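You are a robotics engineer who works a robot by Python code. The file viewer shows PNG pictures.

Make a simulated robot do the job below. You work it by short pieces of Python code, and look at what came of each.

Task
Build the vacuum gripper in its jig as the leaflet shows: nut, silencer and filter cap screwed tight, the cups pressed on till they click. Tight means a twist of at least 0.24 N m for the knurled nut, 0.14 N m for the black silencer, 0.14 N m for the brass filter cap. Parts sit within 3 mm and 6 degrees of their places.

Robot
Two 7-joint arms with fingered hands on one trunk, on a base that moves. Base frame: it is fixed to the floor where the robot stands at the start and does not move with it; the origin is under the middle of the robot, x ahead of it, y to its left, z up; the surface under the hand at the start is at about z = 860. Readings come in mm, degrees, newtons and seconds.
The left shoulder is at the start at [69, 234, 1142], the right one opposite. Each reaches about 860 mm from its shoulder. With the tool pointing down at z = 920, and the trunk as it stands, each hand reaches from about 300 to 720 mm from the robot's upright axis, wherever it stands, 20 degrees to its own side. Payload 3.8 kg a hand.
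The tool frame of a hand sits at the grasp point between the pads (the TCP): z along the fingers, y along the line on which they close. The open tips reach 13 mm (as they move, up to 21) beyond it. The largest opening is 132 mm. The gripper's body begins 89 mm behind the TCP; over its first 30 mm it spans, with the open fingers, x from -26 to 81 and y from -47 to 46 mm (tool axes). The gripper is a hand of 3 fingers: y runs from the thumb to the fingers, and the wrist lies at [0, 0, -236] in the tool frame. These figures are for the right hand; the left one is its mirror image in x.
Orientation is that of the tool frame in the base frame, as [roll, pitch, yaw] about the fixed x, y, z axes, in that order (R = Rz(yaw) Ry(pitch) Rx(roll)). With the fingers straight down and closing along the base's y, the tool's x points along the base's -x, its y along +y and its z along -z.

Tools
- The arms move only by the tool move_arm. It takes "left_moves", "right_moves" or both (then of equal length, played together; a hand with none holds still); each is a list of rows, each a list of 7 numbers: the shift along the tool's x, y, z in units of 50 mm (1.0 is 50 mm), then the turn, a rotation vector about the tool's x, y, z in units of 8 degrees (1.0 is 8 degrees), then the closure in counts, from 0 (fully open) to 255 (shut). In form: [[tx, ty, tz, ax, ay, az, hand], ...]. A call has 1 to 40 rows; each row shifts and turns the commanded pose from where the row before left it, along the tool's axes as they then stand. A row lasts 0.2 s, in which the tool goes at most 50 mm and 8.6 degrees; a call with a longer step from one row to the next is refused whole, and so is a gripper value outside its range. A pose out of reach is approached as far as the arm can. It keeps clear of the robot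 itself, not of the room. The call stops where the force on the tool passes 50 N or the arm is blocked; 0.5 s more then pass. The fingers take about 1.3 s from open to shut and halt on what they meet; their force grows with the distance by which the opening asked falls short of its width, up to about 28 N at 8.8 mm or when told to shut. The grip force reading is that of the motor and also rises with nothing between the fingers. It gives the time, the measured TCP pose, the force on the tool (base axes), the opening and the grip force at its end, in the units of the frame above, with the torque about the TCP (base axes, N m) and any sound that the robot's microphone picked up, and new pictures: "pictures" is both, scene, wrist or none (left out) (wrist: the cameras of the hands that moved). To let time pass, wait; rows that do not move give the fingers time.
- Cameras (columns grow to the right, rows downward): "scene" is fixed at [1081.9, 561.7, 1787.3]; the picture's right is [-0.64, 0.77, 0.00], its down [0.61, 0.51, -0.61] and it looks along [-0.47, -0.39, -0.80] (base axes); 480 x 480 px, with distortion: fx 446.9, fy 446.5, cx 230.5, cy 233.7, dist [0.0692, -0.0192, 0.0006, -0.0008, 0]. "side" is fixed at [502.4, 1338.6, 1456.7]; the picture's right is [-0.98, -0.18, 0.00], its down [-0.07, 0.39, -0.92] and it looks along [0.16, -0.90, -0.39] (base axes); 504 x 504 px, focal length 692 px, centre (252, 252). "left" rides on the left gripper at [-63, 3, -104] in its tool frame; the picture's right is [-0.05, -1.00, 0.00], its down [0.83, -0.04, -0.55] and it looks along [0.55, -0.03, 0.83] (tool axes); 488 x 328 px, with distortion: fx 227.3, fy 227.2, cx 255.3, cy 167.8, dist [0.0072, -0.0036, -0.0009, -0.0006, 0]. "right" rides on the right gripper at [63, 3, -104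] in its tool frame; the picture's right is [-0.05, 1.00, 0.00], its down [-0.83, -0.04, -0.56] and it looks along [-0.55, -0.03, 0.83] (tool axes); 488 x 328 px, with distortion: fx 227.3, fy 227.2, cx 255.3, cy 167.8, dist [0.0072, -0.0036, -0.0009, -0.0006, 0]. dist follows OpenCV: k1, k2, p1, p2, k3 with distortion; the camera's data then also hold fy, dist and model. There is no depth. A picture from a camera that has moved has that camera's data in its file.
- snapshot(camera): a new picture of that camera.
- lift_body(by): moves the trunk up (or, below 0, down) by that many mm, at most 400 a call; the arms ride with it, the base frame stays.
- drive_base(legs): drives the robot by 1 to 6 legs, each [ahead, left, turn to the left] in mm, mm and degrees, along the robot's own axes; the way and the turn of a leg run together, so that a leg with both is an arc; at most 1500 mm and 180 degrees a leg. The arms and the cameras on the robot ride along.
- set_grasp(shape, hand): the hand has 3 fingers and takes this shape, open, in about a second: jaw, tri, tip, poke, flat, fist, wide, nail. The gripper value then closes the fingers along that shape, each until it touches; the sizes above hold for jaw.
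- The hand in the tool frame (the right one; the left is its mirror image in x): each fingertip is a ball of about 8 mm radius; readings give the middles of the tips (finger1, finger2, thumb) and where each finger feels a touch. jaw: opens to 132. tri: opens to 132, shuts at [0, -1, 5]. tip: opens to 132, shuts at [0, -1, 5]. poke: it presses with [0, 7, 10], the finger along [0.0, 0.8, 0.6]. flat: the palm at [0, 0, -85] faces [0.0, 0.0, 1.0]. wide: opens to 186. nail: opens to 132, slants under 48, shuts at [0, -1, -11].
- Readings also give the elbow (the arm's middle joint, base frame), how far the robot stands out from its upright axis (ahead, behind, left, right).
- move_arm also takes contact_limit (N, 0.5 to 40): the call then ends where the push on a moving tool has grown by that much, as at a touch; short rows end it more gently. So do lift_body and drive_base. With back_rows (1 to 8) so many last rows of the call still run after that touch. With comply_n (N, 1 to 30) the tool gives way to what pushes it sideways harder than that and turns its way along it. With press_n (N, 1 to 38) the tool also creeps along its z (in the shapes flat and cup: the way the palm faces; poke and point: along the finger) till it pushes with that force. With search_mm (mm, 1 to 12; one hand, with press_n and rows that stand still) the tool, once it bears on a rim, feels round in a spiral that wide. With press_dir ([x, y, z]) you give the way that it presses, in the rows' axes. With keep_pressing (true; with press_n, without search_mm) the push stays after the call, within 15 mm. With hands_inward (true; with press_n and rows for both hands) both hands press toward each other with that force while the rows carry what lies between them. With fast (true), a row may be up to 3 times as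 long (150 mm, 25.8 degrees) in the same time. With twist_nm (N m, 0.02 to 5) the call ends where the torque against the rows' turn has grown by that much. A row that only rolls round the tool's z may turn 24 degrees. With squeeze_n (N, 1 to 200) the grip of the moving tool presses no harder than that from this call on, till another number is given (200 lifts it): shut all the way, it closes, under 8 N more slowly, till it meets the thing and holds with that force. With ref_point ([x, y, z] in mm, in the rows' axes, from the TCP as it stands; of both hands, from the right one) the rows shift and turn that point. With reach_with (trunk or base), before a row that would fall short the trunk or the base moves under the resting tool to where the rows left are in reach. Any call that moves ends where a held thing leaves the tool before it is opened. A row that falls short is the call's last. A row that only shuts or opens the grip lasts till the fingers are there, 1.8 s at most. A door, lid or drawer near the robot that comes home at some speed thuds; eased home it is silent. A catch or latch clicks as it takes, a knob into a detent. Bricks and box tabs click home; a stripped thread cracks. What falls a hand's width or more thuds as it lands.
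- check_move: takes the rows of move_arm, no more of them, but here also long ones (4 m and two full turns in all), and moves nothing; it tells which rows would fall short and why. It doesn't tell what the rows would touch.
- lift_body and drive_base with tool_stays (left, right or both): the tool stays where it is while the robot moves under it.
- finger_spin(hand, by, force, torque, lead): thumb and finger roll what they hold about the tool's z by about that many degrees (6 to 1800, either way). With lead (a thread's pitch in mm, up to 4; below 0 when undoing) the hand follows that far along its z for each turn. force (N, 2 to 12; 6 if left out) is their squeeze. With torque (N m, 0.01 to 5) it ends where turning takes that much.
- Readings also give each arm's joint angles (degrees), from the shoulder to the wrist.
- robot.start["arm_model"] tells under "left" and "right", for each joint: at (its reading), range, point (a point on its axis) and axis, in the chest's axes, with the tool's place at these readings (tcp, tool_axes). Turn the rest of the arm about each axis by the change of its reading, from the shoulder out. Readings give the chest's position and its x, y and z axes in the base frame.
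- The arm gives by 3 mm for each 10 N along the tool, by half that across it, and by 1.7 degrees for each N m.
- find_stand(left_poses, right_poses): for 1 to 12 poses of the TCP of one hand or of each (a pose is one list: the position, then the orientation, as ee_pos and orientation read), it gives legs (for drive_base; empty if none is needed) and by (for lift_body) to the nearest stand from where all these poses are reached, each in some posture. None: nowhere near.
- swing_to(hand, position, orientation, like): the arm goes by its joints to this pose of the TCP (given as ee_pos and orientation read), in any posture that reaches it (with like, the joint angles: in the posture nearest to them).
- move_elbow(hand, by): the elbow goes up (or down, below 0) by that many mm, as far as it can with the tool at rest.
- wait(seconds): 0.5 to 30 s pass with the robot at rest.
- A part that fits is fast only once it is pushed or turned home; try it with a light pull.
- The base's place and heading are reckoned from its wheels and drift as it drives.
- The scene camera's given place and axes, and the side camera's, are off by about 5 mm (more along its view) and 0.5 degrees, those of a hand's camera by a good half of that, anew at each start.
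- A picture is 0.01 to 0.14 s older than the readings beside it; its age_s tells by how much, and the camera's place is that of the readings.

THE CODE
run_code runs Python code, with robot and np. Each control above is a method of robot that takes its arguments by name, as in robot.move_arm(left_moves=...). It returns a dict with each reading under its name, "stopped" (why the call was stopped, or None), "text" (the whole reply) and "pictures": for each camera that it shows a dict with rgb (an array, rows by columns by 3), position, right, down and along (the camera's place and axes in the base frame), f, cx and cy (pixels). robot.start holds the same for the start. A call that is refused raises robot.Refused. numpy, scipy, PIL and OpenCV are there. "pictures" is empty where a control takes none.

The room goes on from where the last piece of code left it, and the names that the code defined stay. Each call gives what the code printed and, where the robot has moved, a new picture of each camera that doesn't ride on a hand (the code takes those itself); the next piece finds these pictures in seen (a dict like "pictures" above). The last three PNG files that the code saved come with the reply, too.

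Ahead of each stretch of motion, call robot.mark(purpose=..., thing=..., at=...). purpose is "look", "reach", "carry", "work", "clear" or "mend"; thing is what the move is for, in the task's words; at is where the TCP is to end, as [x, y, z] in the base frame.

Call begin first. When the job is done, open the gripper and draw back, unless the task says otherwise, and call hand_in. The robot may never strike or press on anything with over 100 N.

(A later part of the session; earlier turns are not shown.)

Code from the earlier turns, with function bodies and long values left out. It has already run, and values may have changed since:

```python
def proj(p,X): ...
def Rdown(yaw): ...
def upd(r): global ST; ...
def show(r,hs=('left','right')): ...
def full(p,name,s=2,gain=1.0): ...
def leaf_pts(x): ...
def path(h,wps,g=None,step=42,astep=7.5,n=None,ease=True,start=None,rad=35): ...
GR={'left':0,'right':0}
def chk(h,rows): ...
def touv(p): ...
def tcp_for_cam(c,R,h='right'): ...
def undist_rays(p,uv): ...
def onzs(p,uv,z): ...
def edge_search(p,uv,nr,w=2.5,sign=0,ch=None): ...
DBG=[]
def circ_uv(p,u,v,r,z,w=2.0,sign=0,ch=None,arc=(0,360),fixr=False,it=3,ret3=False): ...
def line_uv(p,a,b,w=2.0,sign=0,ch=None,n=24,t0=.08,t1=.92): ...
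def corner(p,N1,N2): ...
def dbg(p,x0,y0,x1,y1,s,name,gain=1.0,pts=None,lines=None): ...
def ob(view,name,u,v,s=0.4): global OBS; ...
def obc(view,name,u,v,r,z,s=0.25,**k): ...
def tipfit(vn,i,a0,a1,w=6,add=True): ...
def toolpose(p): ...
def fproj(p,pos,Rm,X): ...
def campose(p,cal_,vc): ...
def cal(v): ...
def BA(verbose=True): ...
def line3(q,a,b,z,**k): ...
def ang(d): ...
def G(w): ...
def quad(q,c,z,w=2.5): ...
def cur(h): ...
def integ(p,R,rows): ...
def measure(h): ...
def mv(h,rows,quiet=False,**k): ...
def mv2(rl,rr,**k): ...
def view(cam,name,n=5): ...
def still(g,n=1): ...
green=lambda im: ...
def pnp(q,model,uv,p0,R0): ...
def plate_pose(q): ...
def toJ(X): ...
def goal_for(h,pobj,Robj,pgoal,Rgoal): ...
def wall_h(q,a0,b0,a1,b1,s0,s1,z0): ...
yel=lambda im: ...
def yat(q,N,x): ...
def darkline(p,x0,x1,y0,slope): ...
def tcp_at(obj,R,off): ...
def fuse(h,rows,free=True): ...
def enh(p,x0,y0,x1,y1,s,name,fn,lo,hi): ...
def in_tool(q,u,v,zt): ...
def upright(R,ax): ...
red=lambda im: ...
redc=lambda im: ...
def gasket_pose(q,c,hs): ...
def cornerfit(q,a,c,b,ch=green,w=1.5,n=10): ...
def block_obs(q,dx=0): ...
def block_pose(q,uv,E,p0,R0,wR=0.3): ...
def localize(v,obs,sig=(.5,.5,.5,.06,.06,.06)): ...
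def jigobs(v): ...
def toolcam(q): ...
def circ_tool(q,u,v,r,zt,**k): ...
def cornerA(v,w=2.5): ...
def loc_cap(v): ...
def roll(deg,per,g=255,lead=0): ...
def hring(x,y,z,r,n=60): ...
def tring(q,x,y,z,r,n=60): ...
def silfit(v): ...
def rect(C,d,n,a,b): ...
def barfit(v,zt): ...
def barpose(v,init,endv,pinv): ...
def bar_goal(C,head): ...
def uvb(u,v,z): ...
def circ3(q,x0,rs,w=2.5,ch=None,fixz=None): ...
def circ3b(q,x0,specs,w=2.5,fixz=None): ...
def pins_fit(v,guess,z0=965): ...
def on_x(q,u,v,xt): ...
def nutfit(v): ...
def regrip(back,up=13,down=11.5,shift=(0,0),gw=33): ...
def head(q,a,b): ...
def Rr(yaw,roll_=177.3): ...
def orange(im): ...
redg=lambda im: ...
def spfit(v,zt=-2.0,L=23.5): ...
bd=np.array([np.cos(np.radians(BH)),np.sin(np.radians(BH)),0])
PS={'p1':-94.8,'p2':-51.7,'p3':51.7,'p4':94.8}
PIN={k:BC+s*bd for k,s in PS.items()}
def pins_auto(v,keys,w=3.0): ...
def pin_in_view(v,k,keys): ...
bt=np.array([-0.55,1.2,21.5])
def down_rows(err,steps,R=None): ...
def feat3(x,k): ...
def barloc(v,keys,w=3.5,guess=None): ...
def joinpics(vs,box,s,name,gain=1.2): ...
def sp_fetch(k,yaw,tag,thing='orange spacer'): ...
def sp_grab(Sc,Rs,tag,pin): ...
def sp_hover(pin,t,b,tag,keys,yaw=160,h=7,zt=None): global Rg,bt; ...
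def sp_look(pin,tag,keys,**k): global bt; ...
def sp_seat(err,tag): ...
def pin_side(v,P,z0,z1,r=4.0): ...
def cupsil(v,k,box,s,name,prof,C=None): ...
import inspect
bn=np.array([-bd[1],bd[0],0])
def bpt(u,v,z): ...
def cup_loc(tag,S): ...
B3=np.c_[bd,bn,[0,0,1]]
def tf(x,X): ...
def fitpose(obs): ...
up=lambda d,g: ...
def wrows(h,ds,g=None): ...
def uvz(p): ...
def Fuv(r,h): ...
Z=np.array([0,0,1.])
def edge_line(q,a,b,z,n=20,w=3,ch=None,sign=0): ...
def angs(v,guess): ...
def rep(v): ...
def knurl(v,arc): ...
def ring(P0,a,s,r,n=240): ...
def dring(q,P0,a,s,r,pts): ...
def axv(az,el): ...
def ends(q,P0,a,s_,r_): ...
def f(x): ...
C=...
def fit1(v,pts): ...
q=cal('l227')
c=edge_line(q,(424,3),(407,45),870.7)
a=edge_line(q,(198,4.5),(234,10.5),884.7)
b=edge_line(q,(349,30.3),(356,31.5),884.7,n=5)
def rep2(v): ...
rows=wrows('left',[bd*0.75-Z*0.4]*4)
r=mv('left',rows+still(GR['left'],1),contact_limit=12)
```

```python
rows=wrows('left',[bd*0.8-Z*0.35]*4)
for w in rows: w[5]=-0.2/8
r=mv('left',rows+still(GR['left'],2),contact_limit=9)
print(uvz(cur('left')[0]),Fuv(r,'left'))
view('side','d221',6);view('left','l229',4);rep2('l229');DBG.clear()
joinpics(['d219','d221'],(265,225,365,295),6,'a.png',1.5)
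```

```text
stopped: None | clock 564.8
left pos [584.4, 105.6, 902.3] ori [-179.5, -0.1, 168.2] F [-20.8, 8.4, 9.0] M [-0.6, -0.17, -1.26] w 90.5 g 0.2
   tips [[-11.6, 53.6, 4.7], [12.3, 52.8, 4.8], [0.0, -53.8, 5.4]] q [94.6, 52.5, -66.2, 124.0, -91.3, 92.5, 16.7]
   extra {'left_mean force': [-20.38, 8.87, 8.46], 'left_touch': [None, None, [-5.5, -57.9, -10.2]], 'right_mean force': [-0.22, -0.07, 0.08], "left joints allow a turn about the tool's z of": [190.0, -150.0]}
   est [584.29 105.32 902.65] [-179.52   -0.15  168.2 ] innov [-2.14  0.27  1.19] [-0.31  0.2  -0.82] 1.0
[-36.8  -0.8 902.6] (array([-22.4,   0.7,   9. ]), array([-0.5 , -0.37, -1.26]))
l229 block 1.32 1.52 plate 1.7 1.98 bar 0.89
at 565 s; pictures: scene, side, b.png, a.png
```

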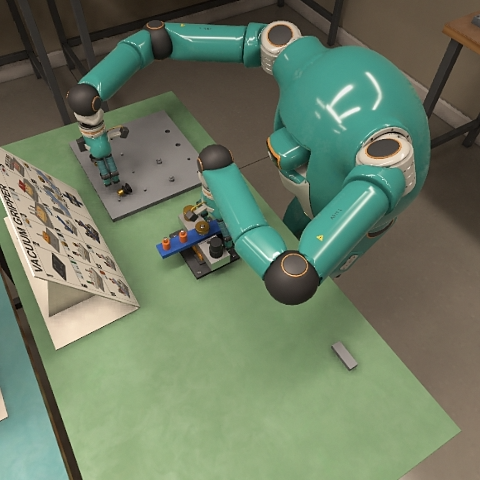

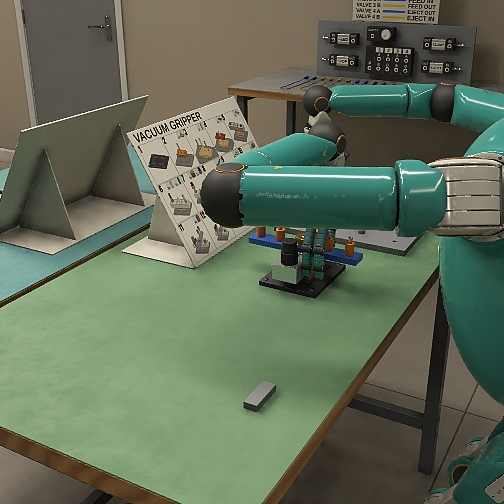

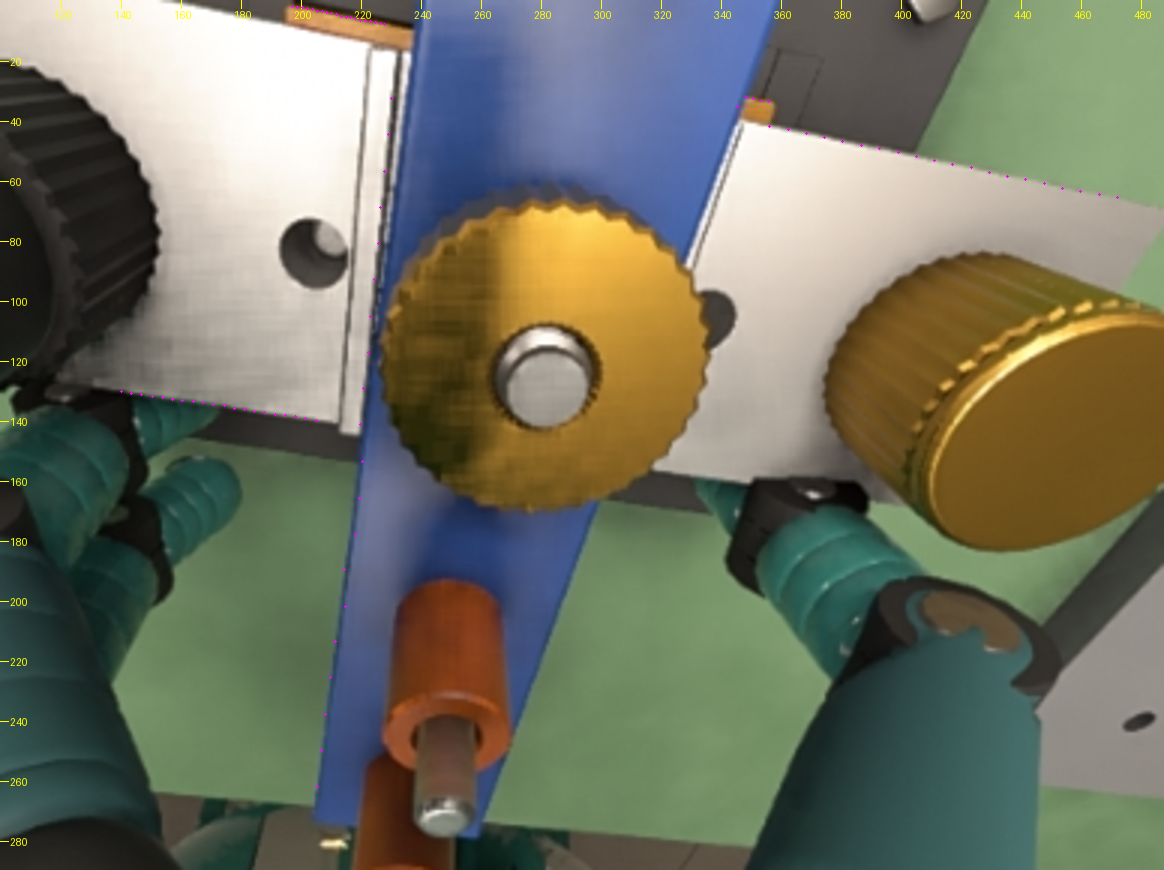

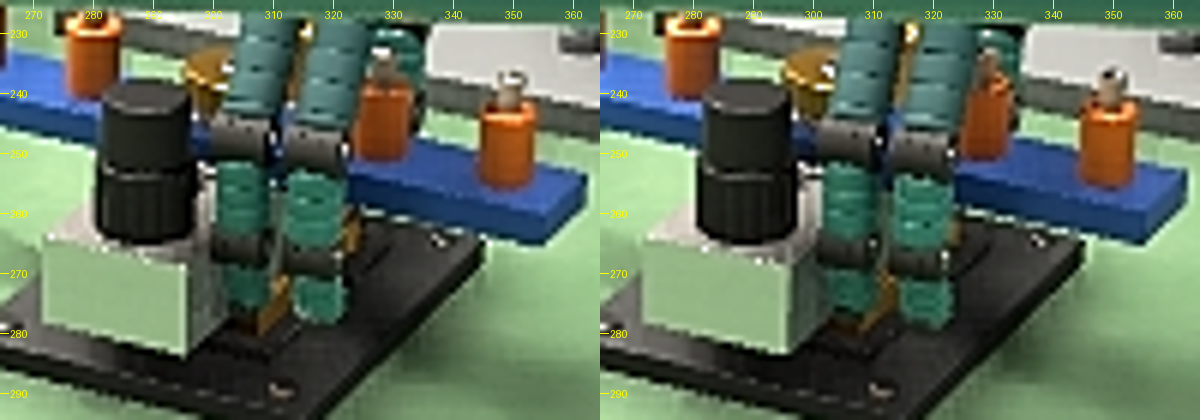

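```python
PKL=bpt(60,175,1012)
robot.mark(purpose='clear',thing='stack in the jig',at=list(PKL))
p0,R0=cur('left')
r1=path('left',[(p0-bd*18,Rdown(164)),(p0-bd*18+Z*100,Rdown(162)),(PKL,Rdown(158))],rad=10,step=30)
for i,w in enumerate(r1):
    if i>=6: w[6]=G(12)
if chk('left',r1): mv('left',r1)
robot.mark(purpose='reach',thing='suction cup',at=list(cur('right')[0]))
view('right','r206',3);q=cal('r206');c2=cup_loc('r206',C);print('cup in tool',q['tp'][1].inv().apply(c2-q['tp'][0]).round(1))
r=mv('right',still(G(26),2),squeeze_n=5);print(Fuv(r,'right'))
view('right','r207',3);view('side','d222',6);DBG.clear()
dbg(cal('r207'),170,80,350,260,5,'a.png',1.5)
joinpics(['d214','d222'],(245,205,365,300),5,'b.png',1.5)
```

```text
12 rows: every row is in reach
left fingertips at the last pose, as now bent (base frame): [[767.0, 287.0, 1006.0], [744.0, 295.0, 1006.0], [721.0, 190.0, 1005.0]]
stopped: None | clock 567.7
left pos [738.0, 240.9, 1009.9] ori [179.4, 0.1, 160.6] F [0.9, -0.4, 0.3] M [0.0, 0.02, -0.02] w 17.2 g 0.1
   tips [[-11.4, 14.4, 5.3], [12.6, 14.7, 4.8], [0.6, -18.9, 4.0]] q [94.5, 80.6, -54.1, 111.2, -78.0, 101.2, -27.6]
   extra {"left joints allow a turn about the tool's z of": [140.0, -200.0]}
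   est [ 738.33  240.63 1010.  ] [179.33   0.06 160.66] innov [ 2.5   3.71 -2.  ] [ 0.61 -0.29  2.66] 1.0
cup [ 632.12 -249.5   908.3 ] 14.79 0.12
cup in tool [ 0.5  1.3 -7.4]
stopped: None | clock 569.4
right pos [633.0, -252.4, 901.7] ori [-180.0, -0.1, 159.9] F [-0.4, 1.0, -0.3] M [0.0, 0.0, 0.04] w 25.6 g 1.7
   tips [[12.2, 19.4, 5.6], [-12.4, 19.9, 4.5], [-0.1, -21.3, 4.2]] q [94.9, 56.8, -66.0, 80.9, 88.5, -91.5, -52.0]
   extra {'left_mean force': [0.06, 0.12, -0.01], 'right_mean force': [-0.03, -0.04, -0.19], 'right_touch': [[7.0, 12.2, 5.1], [-7.3, 14.6, 4.7], [-1.4, -14.0, 4.5]], "right joints allow a turn about the tool's z of": [220.0, -120.0]}
   est [ 632.24 -251.27  901.05] [179.98  -0.01 159.94] innov [ 0.26 -1.15  0.5 ] [-0.    0.05 -0.11] 0.35
(array([-0.7,  0.8, -0.3]), array([0.  , 0.  , 0.04]))
at 569 s; pictures: scene, side, a.png, b.png
```

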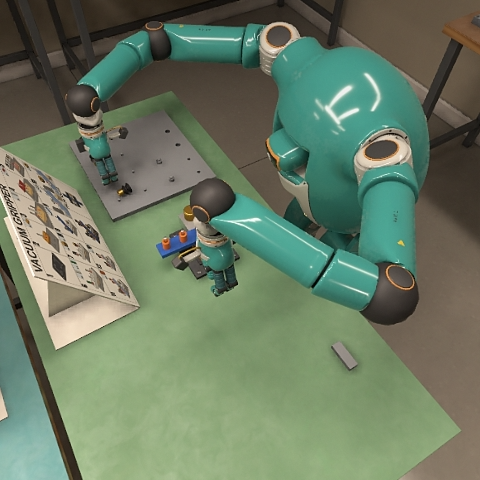

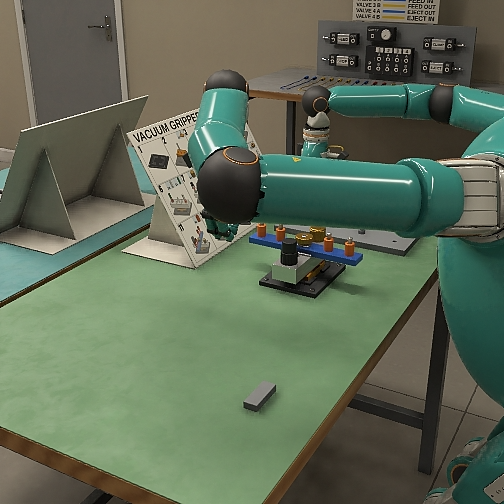

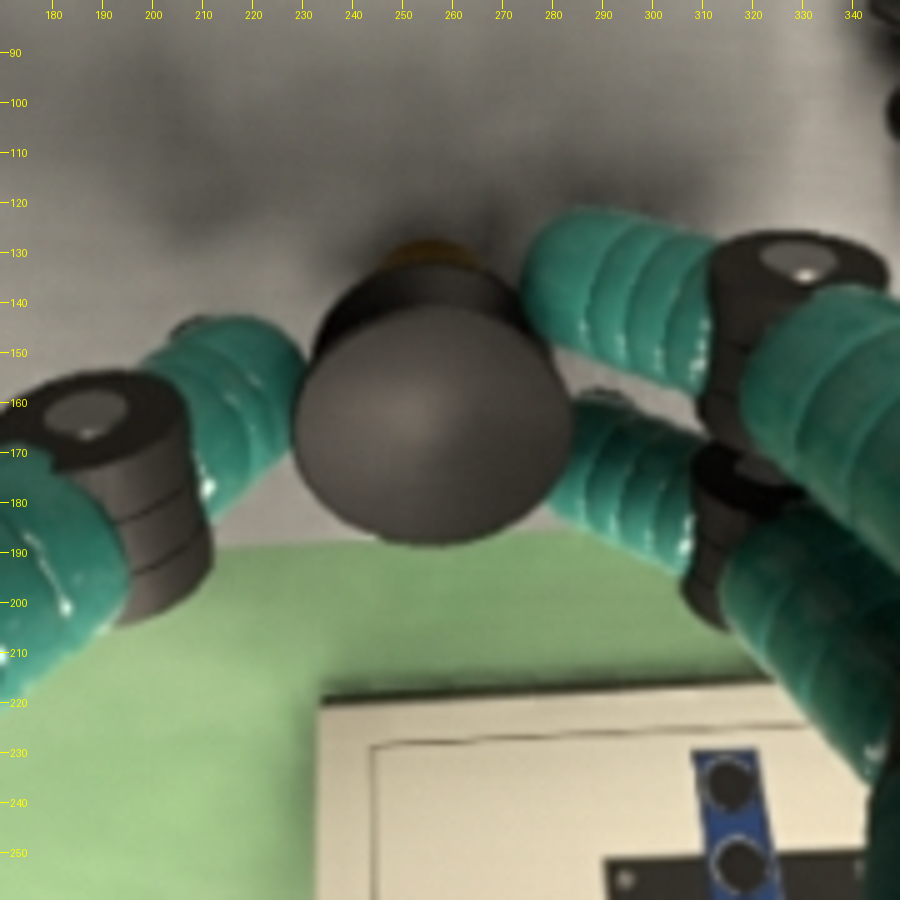

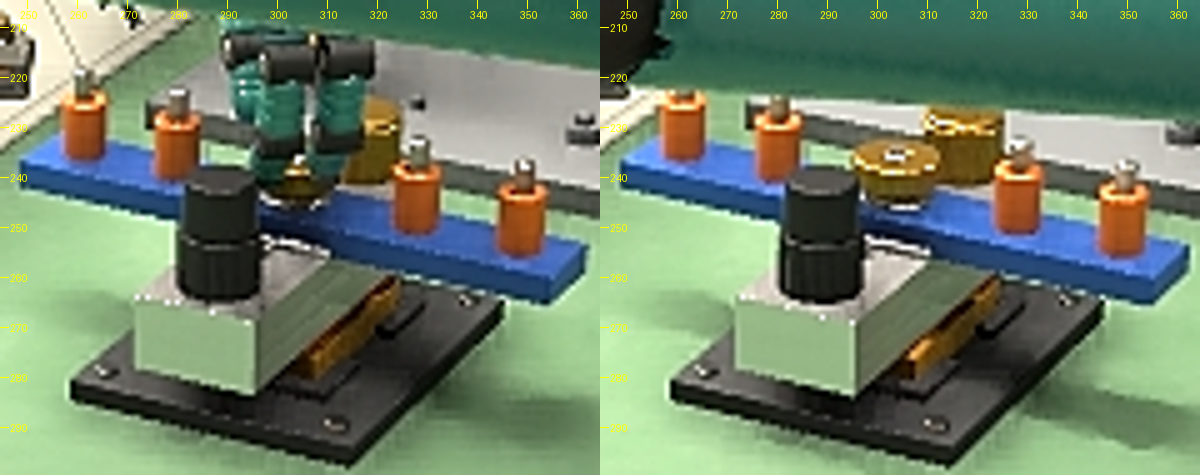

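```python
r=mv('right',still(G(20),2),squeeze_n=10);print(Fuv(r,'right'))
if r.get('right_touch') and all(t is not None for t in r['right_touch']) and abs(r['right_ft_force'][2])<3:
    robot.mark(purpose='carry',thing='suction cup',at=[PIN['p2'][0],PIN['p2'][1],982])
    p0,R0=cur('right');r=mv('right',path('right',[(p0+Z*20,R0)],n=3));print(Fuv(r,'right'))
view('right','r208',8);DBG.clear()
q=cal('r208');t=circ_tool(q,256,165,14.8,-7.4,w=3,arc=(-130,90),sign=1);print(t)
dbg(q,200,100,320,210,8,'a.png',1.8,lines=[proj(q,tring(q,t[0][0],t[0][1],z_,r_)) for z_,r_ in[(5.1,13.9),(25.9,7.7)]])
```

```text
stopped: None | clock 570.4
right pos [633.0, -252.3, 901.8] ori [-180.0, -0.1, 159.9] F [-0.1, -0.2, -0.4] M [-0.04, 0.02, -0.02] w 23.4 g 7.4
   tips [[13.0, 17.7, 5.0], [-12.0, 19.5, 4.7], [0.7, -20.7, 2.8]] q [94.9, 56.8, -65.9, 80.9, 88.5, -91.5, -52.0]
   extra {'left_mean force': [-0.04, -0.08, -0.2], 'right_mean force': [-0.1, 0.35, 0.16], 'right_touch': [[8.5, 12.8, 4.9], [-7.5, 14.0, 4.8], [-1.3, -13.7, 3.0]], "right joints allow a turn about the tool's z of": [220.0, -120.0]}
   est [ 632.28 -251.51  901.18] [179.98  -0.02 159.91] innov [ 0.12 -0.7   0.38] [ 0.    0.03 -0.07] 0.35
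(array([-0. , -0.2, -0.4]), array([-0.04,  0.  , -0.02]))
stopped: None | clock 571.5
right pos [632.5, -251.8, 919.6] ori [-180.0, -0.1, 159.9] F [-0.4, -0.3, 0.6] M [0.03, -0.01, 0.01] w 22.0 g 4.9
   tips [[13.0, 17.7, 5.0], [-12.0, 19.5, 4.7], [0.1, -19.9, 4.2]] q [96.5, 57.1, -65.1, 80.8, 89.4, -93.5, -51.9]
   extra {'right_touch': [[7.8, 13.3, 5.2], [-7.8, 13.7, 4.9], [-1.0, -13.0, 3.8]], "right joints allow a turn about the tool's z of": [220.0, -120.0]}
   est [ 632.73 -251.53  920.57] [180.    -0.04 159.92] innov [ 0.81 -0.03 -1.12] [-0.01  0.05  0.02] 0.55
(array([-0.3, -0.4,  0.6]), array([0.03, 0.  , 0.01]))
(array([ 1.54,  1.56, -7.4 ]), np.float64(15.054842835502209), np.float64(0.12265985646153363))
at 571 s; pictures: scene, side, a.png
```

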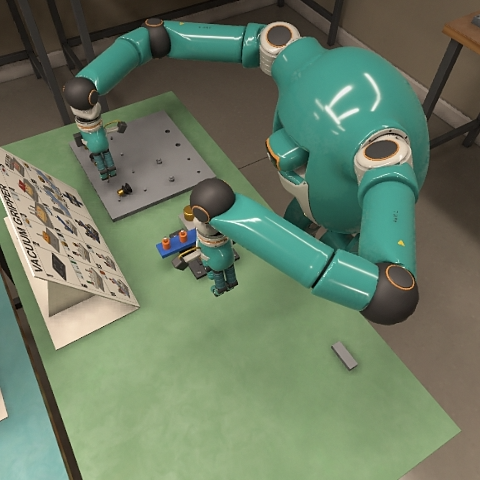

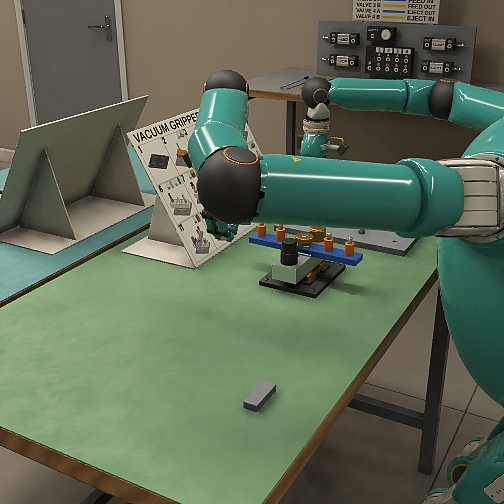

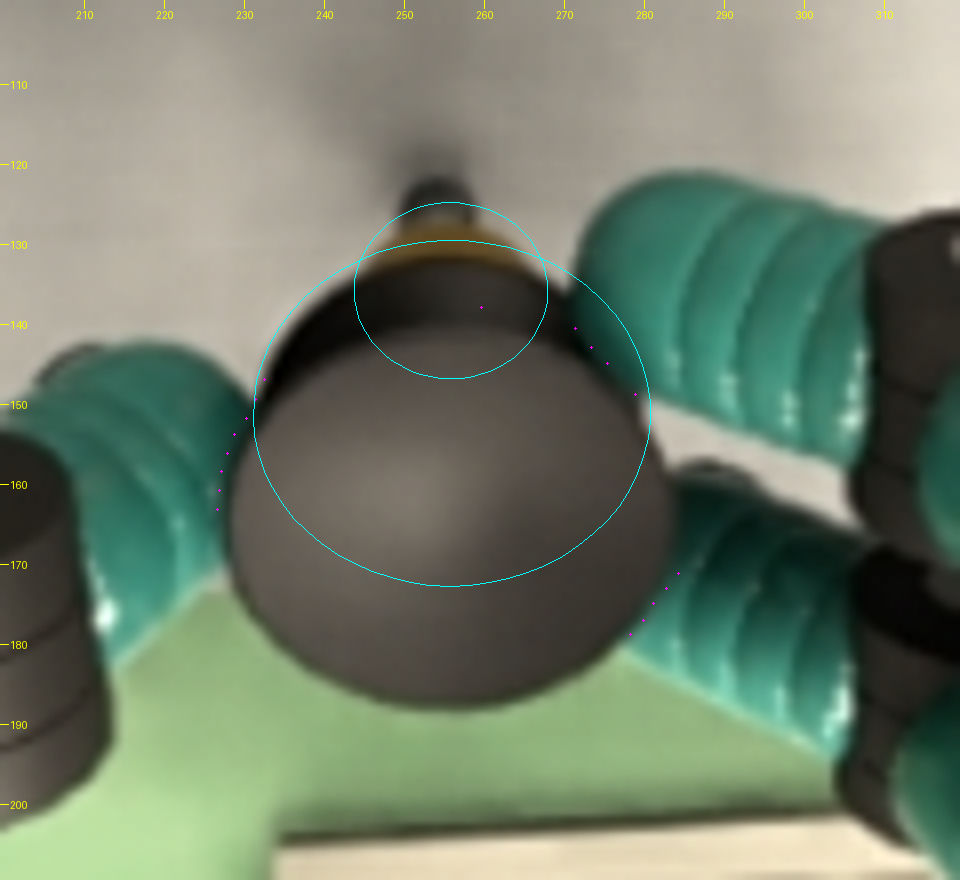

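```python
def cupfit(v,zt=-7.4,g=(0.6,1.3)):
    q=cal(v);T_,R=q['tp']
    u=proj(q,T_+R.apply([g[0],g[1],zt]))[0]
    t=circ_tool(q,u[0],u[1],14.85,zt,w=3,arc=(125,250),fixr=True,sign=1)
    u=proj(q,T_+R.apply([t[0][0],t[0][1],zt+13.3]))[0]
    m=circ_tool(q,u[0],u[1],13.7,zt+13.3,w=2.5,arc=(-35,75),fixr=True,sign=1)
    u=proj(q,T_+R.apply([t[0][0],t[0][1],zt+33.3]))[0]
    b=circ_tool(q,u[0],u[1],7.6,zt+33.3,w=2.5,arc=(-50,50),fixr=True,ch=yel,sign=-1)
    print(v,'lip',t[0].round(2),round(t[2],2),'bellows',m[0].round(2),round(m[2],2),'sleeve',b[0].round(2),round(b[2],2));return t[0],m[0],b[0]
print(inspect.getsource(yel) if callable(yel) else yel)
DBG.clear();cupfit('r206');cupfit('r207');cupfit('r208')
joinpics(['r207','r208'],(220,110,295,195),7,'a.png',1.8)
```

```text
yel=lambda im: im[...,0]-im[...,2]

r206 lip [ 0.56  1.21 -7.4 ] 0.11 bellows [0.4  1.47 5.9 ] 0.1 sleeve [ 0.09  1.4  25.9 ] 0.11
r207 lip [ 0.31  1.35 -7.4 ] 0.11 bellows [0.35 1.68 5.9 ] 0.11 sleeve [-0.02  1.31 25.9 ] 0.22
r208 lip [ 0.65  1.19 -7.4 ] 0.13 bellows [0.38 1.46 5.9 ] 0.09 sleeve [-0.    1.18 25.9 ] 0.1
at 571 s; pictures: a.png
```

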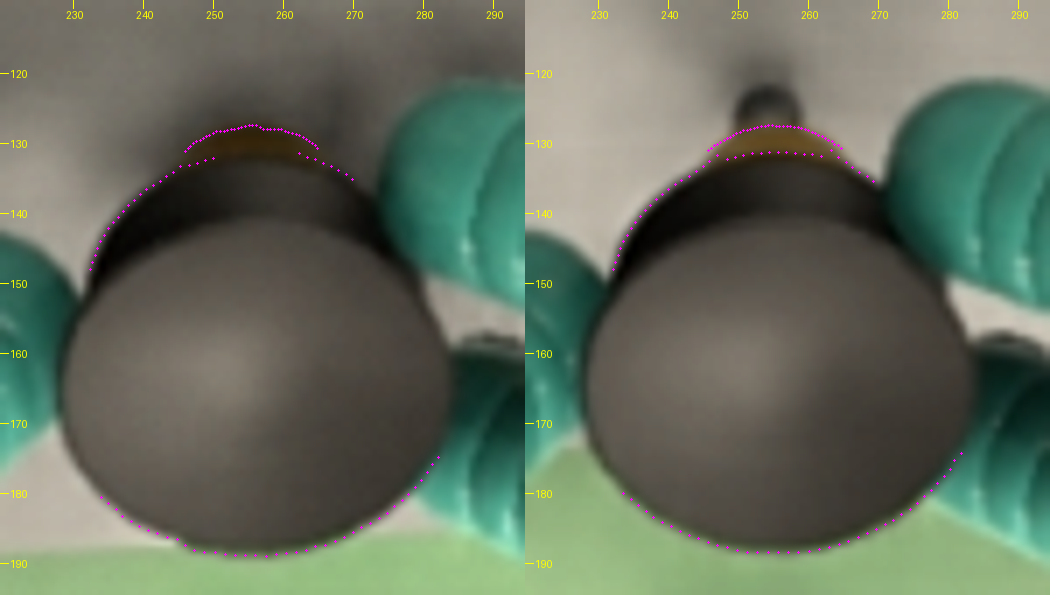

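```python
def drows(err,steps,g):
    rows=down_rows(err,steps)
    for w in rows: w[6]=g
    return rows
def cup_look(pin,tag,keys,**k):
    global bt
    view('right',tag,6);q=cal(tag);DBG.clear();t,m,b=cupfit(tag,zt=ZT);bt=b+[0.4,0,0]
    x=barloc(tag,keys,**k);P=feat3(x,pin);T_,R=q['tp'];err=P-T_-R.apply(bt);print('err',err.round(2),'u,v',(B3.T@err).round(2))
    dbg(q,190,20,320,290,4,'a.png',1.4,pts=[proj(q,feat3(x,k_))[0] for k_ in PS],lines=[proj(q,hring(P[0],P[1],930.2,8.9)),proj(q,hring(P[0],P[1],953.7,8.9))])
    return err
def cup_hover(pin,b,tag,keys,yaw=160,h=6,zt=1015):
    Rg=Rdown(yaw);T=tcp_at(PIN[pin]+[0,0,h],Rg,b+[0.4,0,0]);p0,R0=cur('right');d=(T-p0)*[1,1,0];L=np.linalg.norm(d);d/=L
    rw=path('right',[([*(p0+d*25)[:2],975],R0),([*(T-d*min(110,L/2))[:2],zt+3],Rg),([T[0],T[1],zt+3],Rg),(T,Rg)],rad=22,step=38)
    if not chk('right',rw): return
    mv('right',rw)
    return cup_look(pin,tag,keys)
ZT=-7.4
err=cup_hover('p2',np.array([0,1.2,25.9]),'r209',['p1','p3','p4'])
view('side','d223',6);DBG.clear();dbg(cal('d223'),290,195,370,275,10,'b.png',1.4)
```

```text
13 rows: every row is in reach
right fingertips at the last pose, as now bent (base frame): [[564.0, 132.0, 993.0], [587.0, 125.0, 993.0], [563.0, 92.0, 994.0]]
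stopped: None | clock 574.6
right pos [569.1, 110.8, 998.0] ori [-180.0, 0.0, 159.9] F [0.6, -0.6, -0.3] M [-0.02, -0.03, -0.01] w 22.1 g 4.3
   tips [[13.0, 17.7, 5.0], [-12.0, 19.5, 4.7], [0.1, -19.9, 4.2]] q [116.1, 26.4, -65.4, 101.8, 99.4, -97.6, 4.9]
   extra {'right_touch': [[8.5, 13.2, 5.4], [-8.7, 13.7, 5.5], [-1.6, -13.7, 3.7]], "right joints allow a turn about the tool's z of": [170.0, -170.0]}
   est [569.21 110.78 998.  ] [-179.99    0.06  159.94] innov [-1.48  0.88  0.44] [-0.03 -0.06 -0.07] 0.9
Traceback (most recent call last):
  File "code91", line 14, in circ_tool
    c=circ_uv(toolcam(q),u,v,r,-zt,ret3=True,**k);return np.array([c[0][0],-c[0][1],zt]),c[1],c[2]
  File "code19", line 34, in circ_uv
    X=onzs(p,e[ok],z); sc=np.linalg.norm(C-p['position'])/p['f']
  File "code19", line 8, in onzs
    r=undist_rays(p,uv);o=np.array(p['position'],float); return o+r*((z-o[2])/r[:,2])[:,None]
  File "code19", line 5, in undist_rays
    K,d=Kd(p); x=cv2.undistortPoints(np.array(uv,float).reshape(-1,1,2),K,d).reshape(-1,2)
                 ~~~~~~~~~~~~~~~~~~~^^^^^^^^^^^^^^^^^^^^^^^^^^^^^^^^^^^^^^^^
cv2.error: OpenCV(4.12.0) /io/opencv/modules/calib3d/src/undistort.dispatch.cpp:347: error: (-215:Assertion failed) CV_IS_MAT(_src) && CV_IS_MAT(_dst) && (_src->rows == 1 || _src->cols == 1) && (_dst->rows == 1 || _dst->cols == 1) && _src->cols + _src->rows - 1 == _dst->rows + _dst->cols - 1 && (CV_MAT_TYPE(_src->type) == CV_32FC2 || CV_MAT_TYPE(_src->type) == CV_64FC2) && (CV_MAT_TYPE(_dst->type) == CV_32FC2 || CV_MAT_TYPE(_dst->type) == CV_64FC2) in function 'cvUndistortPointsInternal'
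at 575 s; pictures: scene, side
```

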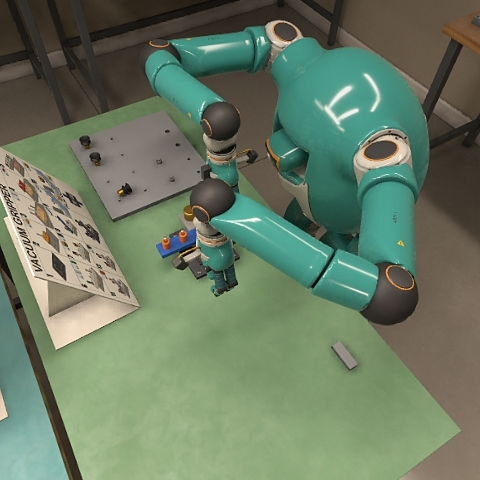

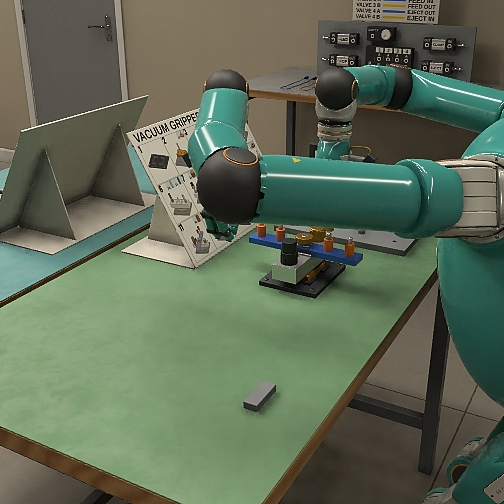

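```python
q=cal('r209');DBG.clear();T_,R=q['tp']
x=barloc('r209',['p1','p3','p4']);P=feat3(x,'p2');bt=np.array([0.4,1.2,25.9]);err=P-T_-R.apply(bt);print(err.round(2),(B3.T@err).round(2))
dbg(q,190,20,320,290,4,'a.png',1.4,pts=[proj(q,feat3(x,k_))[0] for k_ in PS],lines=[proj(q,hring(P[0],P[1],930.2,8.9)),proj(q,hring(P[0],P[1],953.7,8.9))])
dbg(q,220,95,295,195,10,'b.png',1.6,lines=[proj(q,tring(q,0,1.2,25.9,7.6)),proj(q,tring(q,.65,1.2,-7.4,14.85))])
```

```text
r209 bar [618.45  93.89 965.77 -20.41] res [-0.2  0.1  0.3 -0.7 -0.1  0.5  0.1 -0.8]
[ 0.72 -0.12 -6.32] [ 0.72  0.14 -6.32]
at 575 s; pictures: a.png, b.png
```

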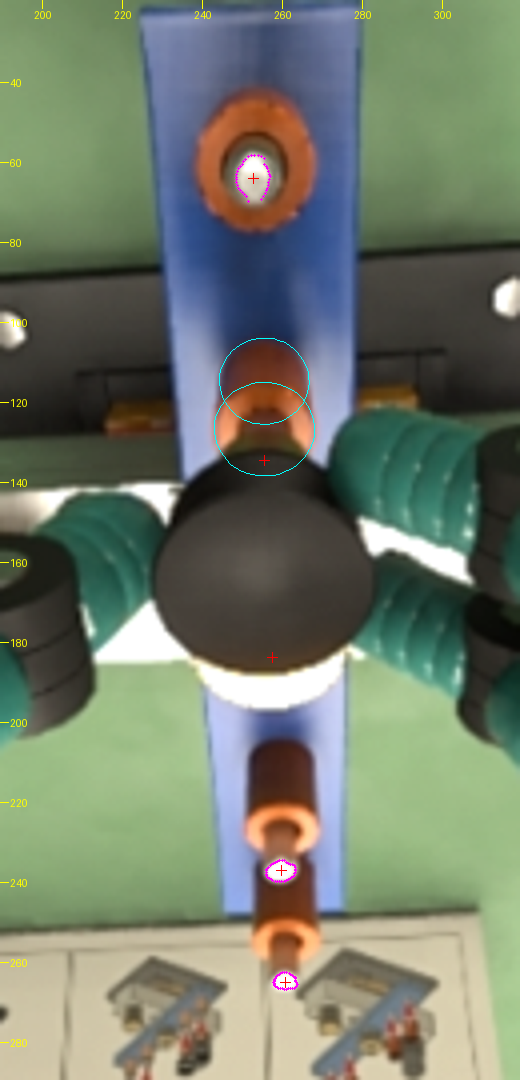

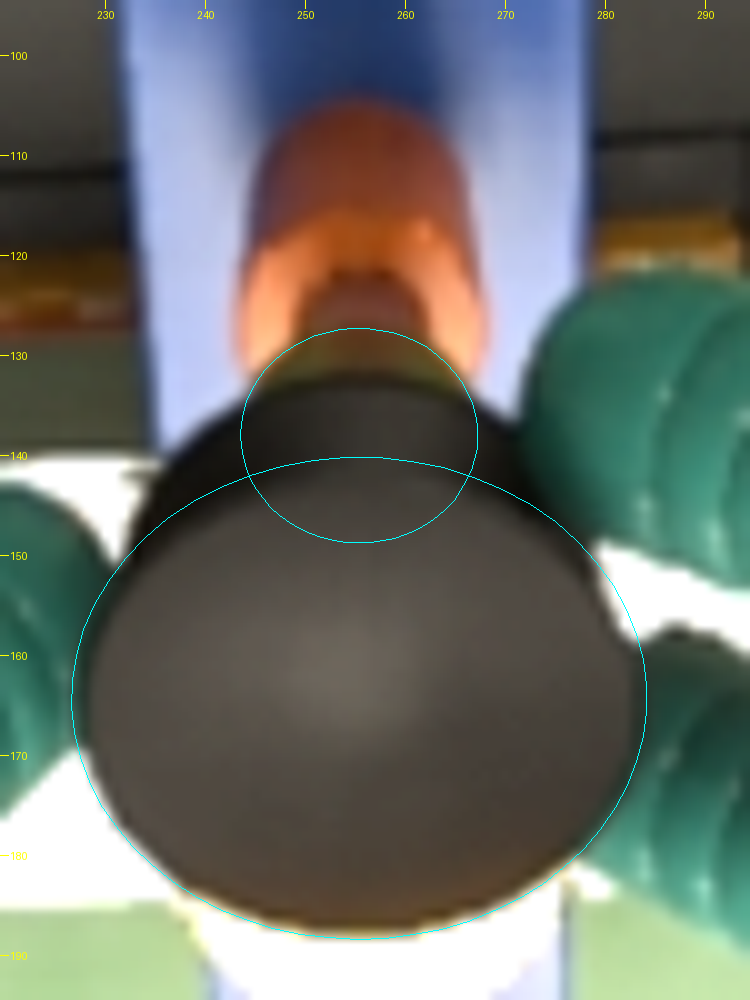

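```python
err=bd*0.9+bn*0.15
r=mv('right',drows(err,[3,2.3,1.5,1.5,2,2,2,1.5,1.5,1.5],GR['right']),contact_limit=2.5)
print(Fuv(r,'right'),'sleeve z',cur('right')[0][2]-25.9)
view('right','r210',4);q=cal('r210');DBG.clear()
dbg(q,220,95,295,195,10,'b.png',1.6,lines=[proj(q,tring(q,0,1.2,25.9,7.6)),proj(q,tring(q,.65,1.2,-7.4,14.85))])
view('side','d224',6);dbg(cal('d224'),290,205,370,275,10,'a.png',1.4)
```

```text
stopped: stopped in row 5 (right hand): the force on the tool changed by as much as was asked; the commanded pose now lies on the row's line, as far along as the tool got | clock 576.1
right pos [570.7, 111.9, 991.1] ori [-180.0, -0.1, 159.9] F [-1.0, -0.8, 0.2] M [-0.01, -0.02, 0.02] w 22.2 g 3.9
   tips [[13.0, 17.7, 5.0], [-12.0, 19.5, 4.7], [0.1, -19.9, 4.2]] q [115.3, 26.2, -65.9, 101.8, 98.6, -97.1, 4.7]
   extra {'right_touch': [[7.7, 13.5, 4.8], [-8.4, 13.8, 4.6], [-1.3, -13.6, 4.1]], "right joints allow a turn about the tool's z of": [170.0, -170.0], 'stopped in row 5 (right hand)': "the force on the tool changed by as much as was asked; the commanded pose now lies on the row's line, as far along as the tool got"}
   est [570.39 111.72 990.43] [179.98  -0.03 159.94] innov [ 0.28  1.12 11.24] [0.06 0.08 0.  ] 1.0
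(array([-0.7, -1.1,  0.2]), array([-0.  , -0.02,  0.02])) sleeve z 964.5341985177363
at 576 s; pictures: scene, side, b.png, a.png
```

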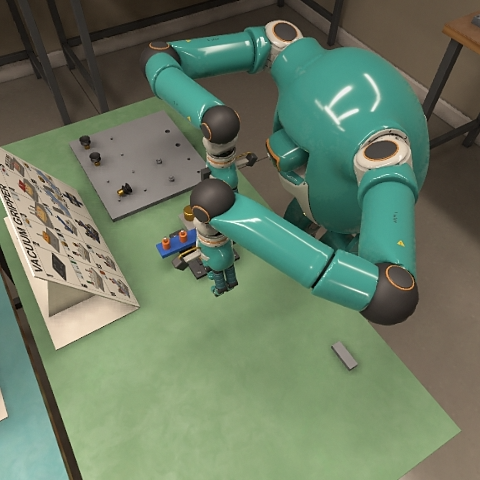

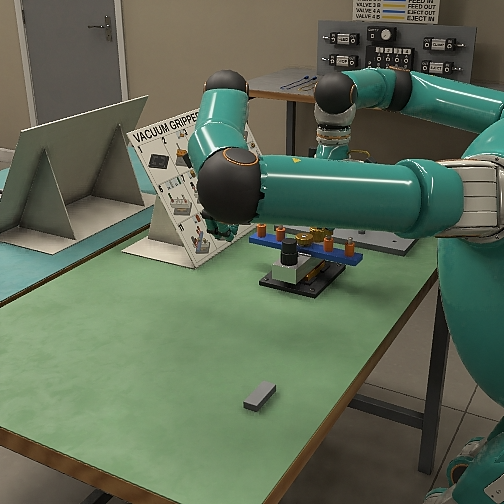

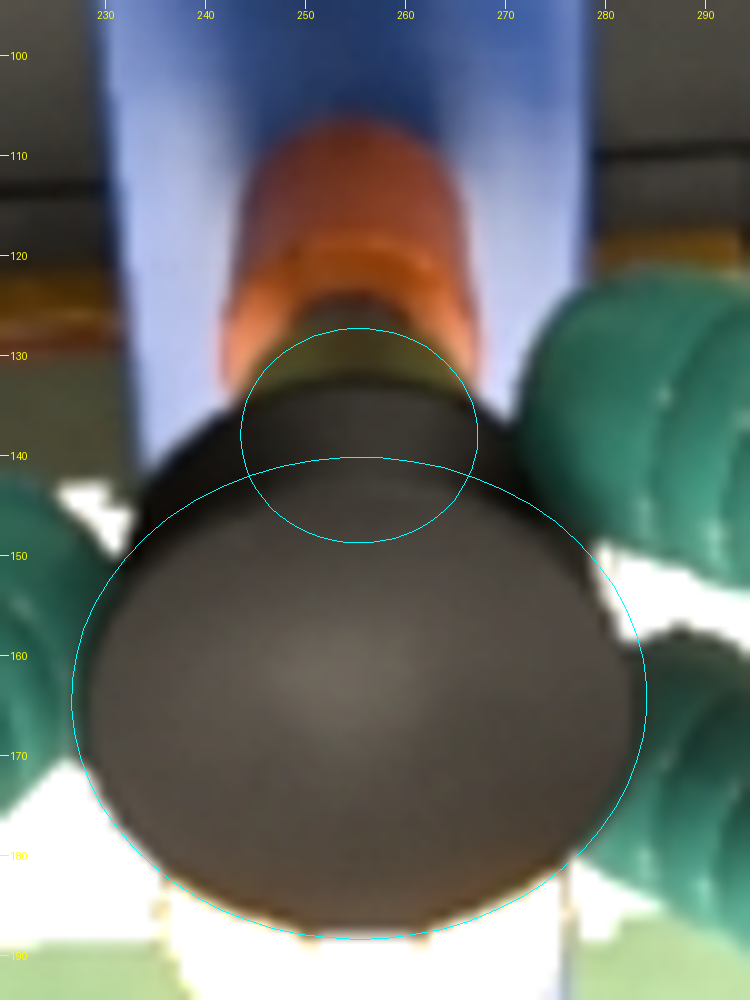

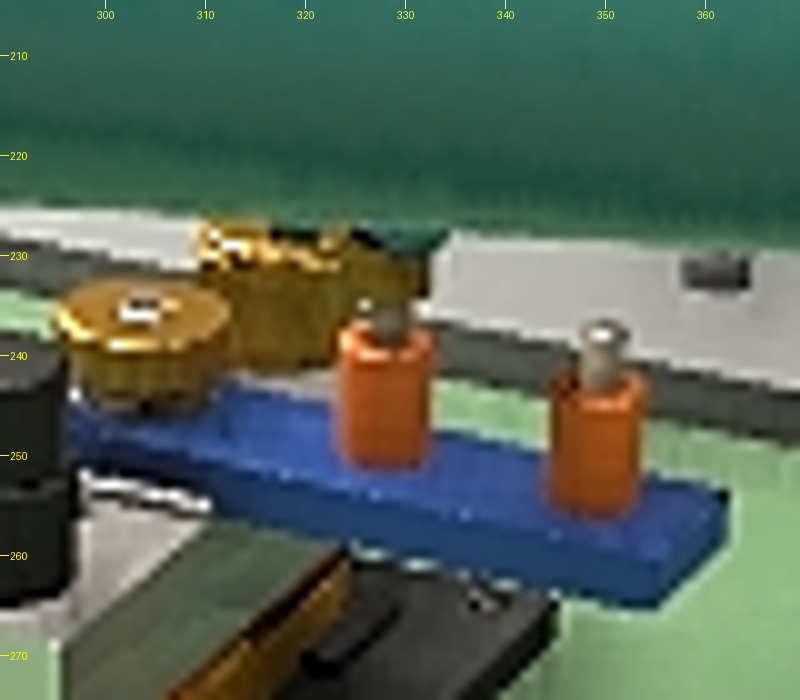

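```python
q=cal('r210');DBG.clear();T_,R=q['tp']
x=barloc('r210',['p1','p3','p4']);P=feat3(x,'p2');err=P-T_-R.apply(bt);print(err.round(2),(B3.T@err).round(2))
o=pin_side('r210',P,936,952,r=8.9);print((B3.T@o).round(2))
e=err+o*0.5
r=mv('right',drows(e,[0.0,0.8,1,1,1.2,1.2],GR['right']),contact_limit=3.5)
print(Fuv(r,'right'),'sleeve z',cur('right')[0][2]-25.9)
view('right','r211',4);q=cal('r211');DBG.clear()
dbg(q,220,95,295,195,10,'b.png',1.6,lines=[proj(q,tring(q,0,1.2,25.9,7.6)),proj(q,tring(q,.65,1.2,-7.4,14.85))])
```

```text
r210 bar [618.76  94.45 965.29 -20.54] res [-0.1 -0.   0.1 -0.3  0.2  0.7 -0.7 -1.3]
[-0.08 -0.41  0.75] [ 0.07 -0.41  0.75]
side offsets [-0.18  0.  ]
[-0.   -0.09  0.  ]
stopped: None | clock 577.6
right pos [570.5, 110.9, 985.7] ori [-180.0, -0.1, 159.9] F [-0.1, -0.6, -0.8] M [-0.02, -0.04, 0.03] w 22.2 g 4.6
   tips [[13.0, 17.7, 5.0], [-12.0, 19.5, 4.7], [0.1, -19.9, 4.2]] q [114.9, 26.2, -66.2, 102.1, 98.2, -96.8, 4.8]
   extra {'right_touch': [[8.3, 13.5, 4.9], [-9.4, 14.2, 5.0], [-0.8, -13.1, 4.6]], "right joints allow a turn about the tool's z of": [170.0, -170.0]}
   est [570.27 111.04 985.69] [179.99  -0.04 159.91] innov [-0.05 -0.42  0.83] [-0.    0.03 -0.05] 0.55
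(array([ 0.1, -0.6, -0.8]), array([-0.  , -0.04,  0.03])) sleeve z 959.7931143673873
at 578 s; pictures: scene, side, b.png
```

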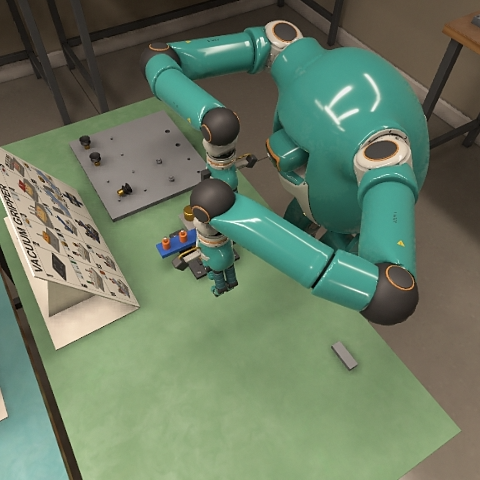

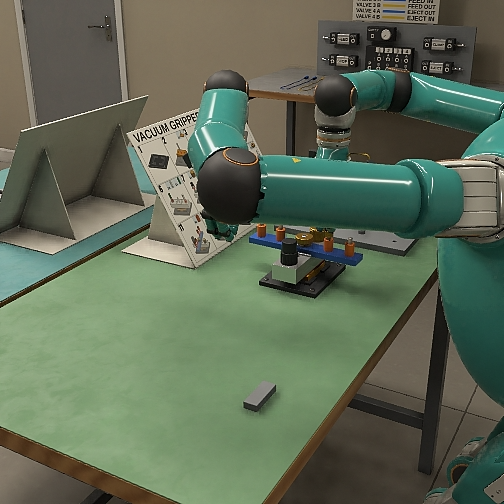

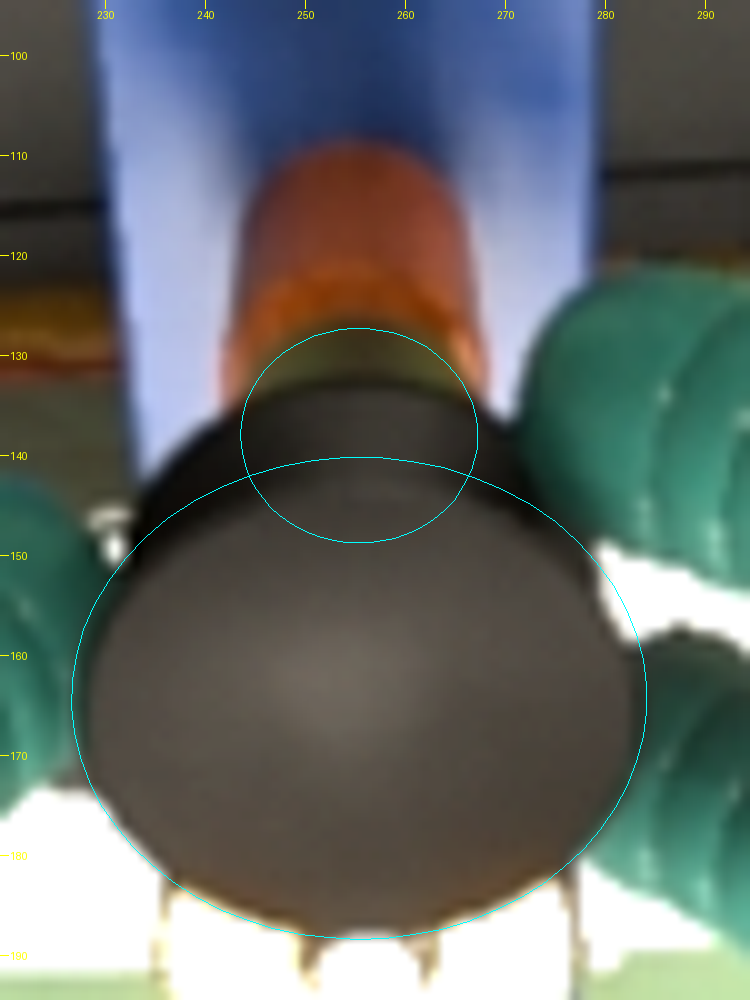

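```python
r=mv('right',still(G(16),1),squeeze_n=11,quiet=True);print(r['right_grip_force'],Fuv(r,'right'))
r=mv('right',drows([0,0],[1.2,1.2,1,1,1,1,1,1],GR['right']),contact_limit=6)
print(Fuv(r,'right'),'sleeve z',cur('right')[0][2]-25.9);print([l for l in r['text'].split('\n') if 'ound' in l or 'lick' in l])
view('right','r212',4);q=cal('r212');DBG.clear()
dbg(q,220,95,295,195,10,'b.png',1.6,lines=[proj(q,tring(q,0,1.2,25.9,7.6)),proj(q,tring(q,.65,1.2,-7.4,14.85))])
view('side','d225',6);dbg(cal('d225'),290,205,370,275,10,'a.png',1.4)
```

```text
11.3 (array([-1.1,  0.1, -0.3]), array([0.  , 0.02, 0.02]))
stopped: None | clock 580.1
right pos [570.0, 111.4, 979.8] ori [179.9, 0.0, 159.9] F [-2.4, -0.5, 5.2] M [0.02, -0.03, 0.01] w 22.4 g 10.8
   tips [[11.7, 16.6, 5.2], [-11.7, 18.7, 5.0], [0.3, -18.9, 2.8]] q [114.3, 26.1, -66.6, 102.6, 97.4, -96.3, 5.0]
   extra {'right_touch': [[8.1, 13.3, 3.9], [-9.2, 13.6, 4.7], [-1.1, -13.0, 3.2]], "right joints allow a turn about the tool's z of": [170.0, -170.0], 'heard': 'snap'}
   est [570.03 111.21 979.73] [179.89   0.05 159.91] innov [-0.2   0.23  2.3 ] [ 0.06 -0.13  0.01] 1.0
(array([-2.1, -1.3,  5.2]), array([ 0.03, -0.02,  0.01])) sleeve z 953.8257828945364
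[]
at 580 s; pictures: scene, side, b.png, a.png
```

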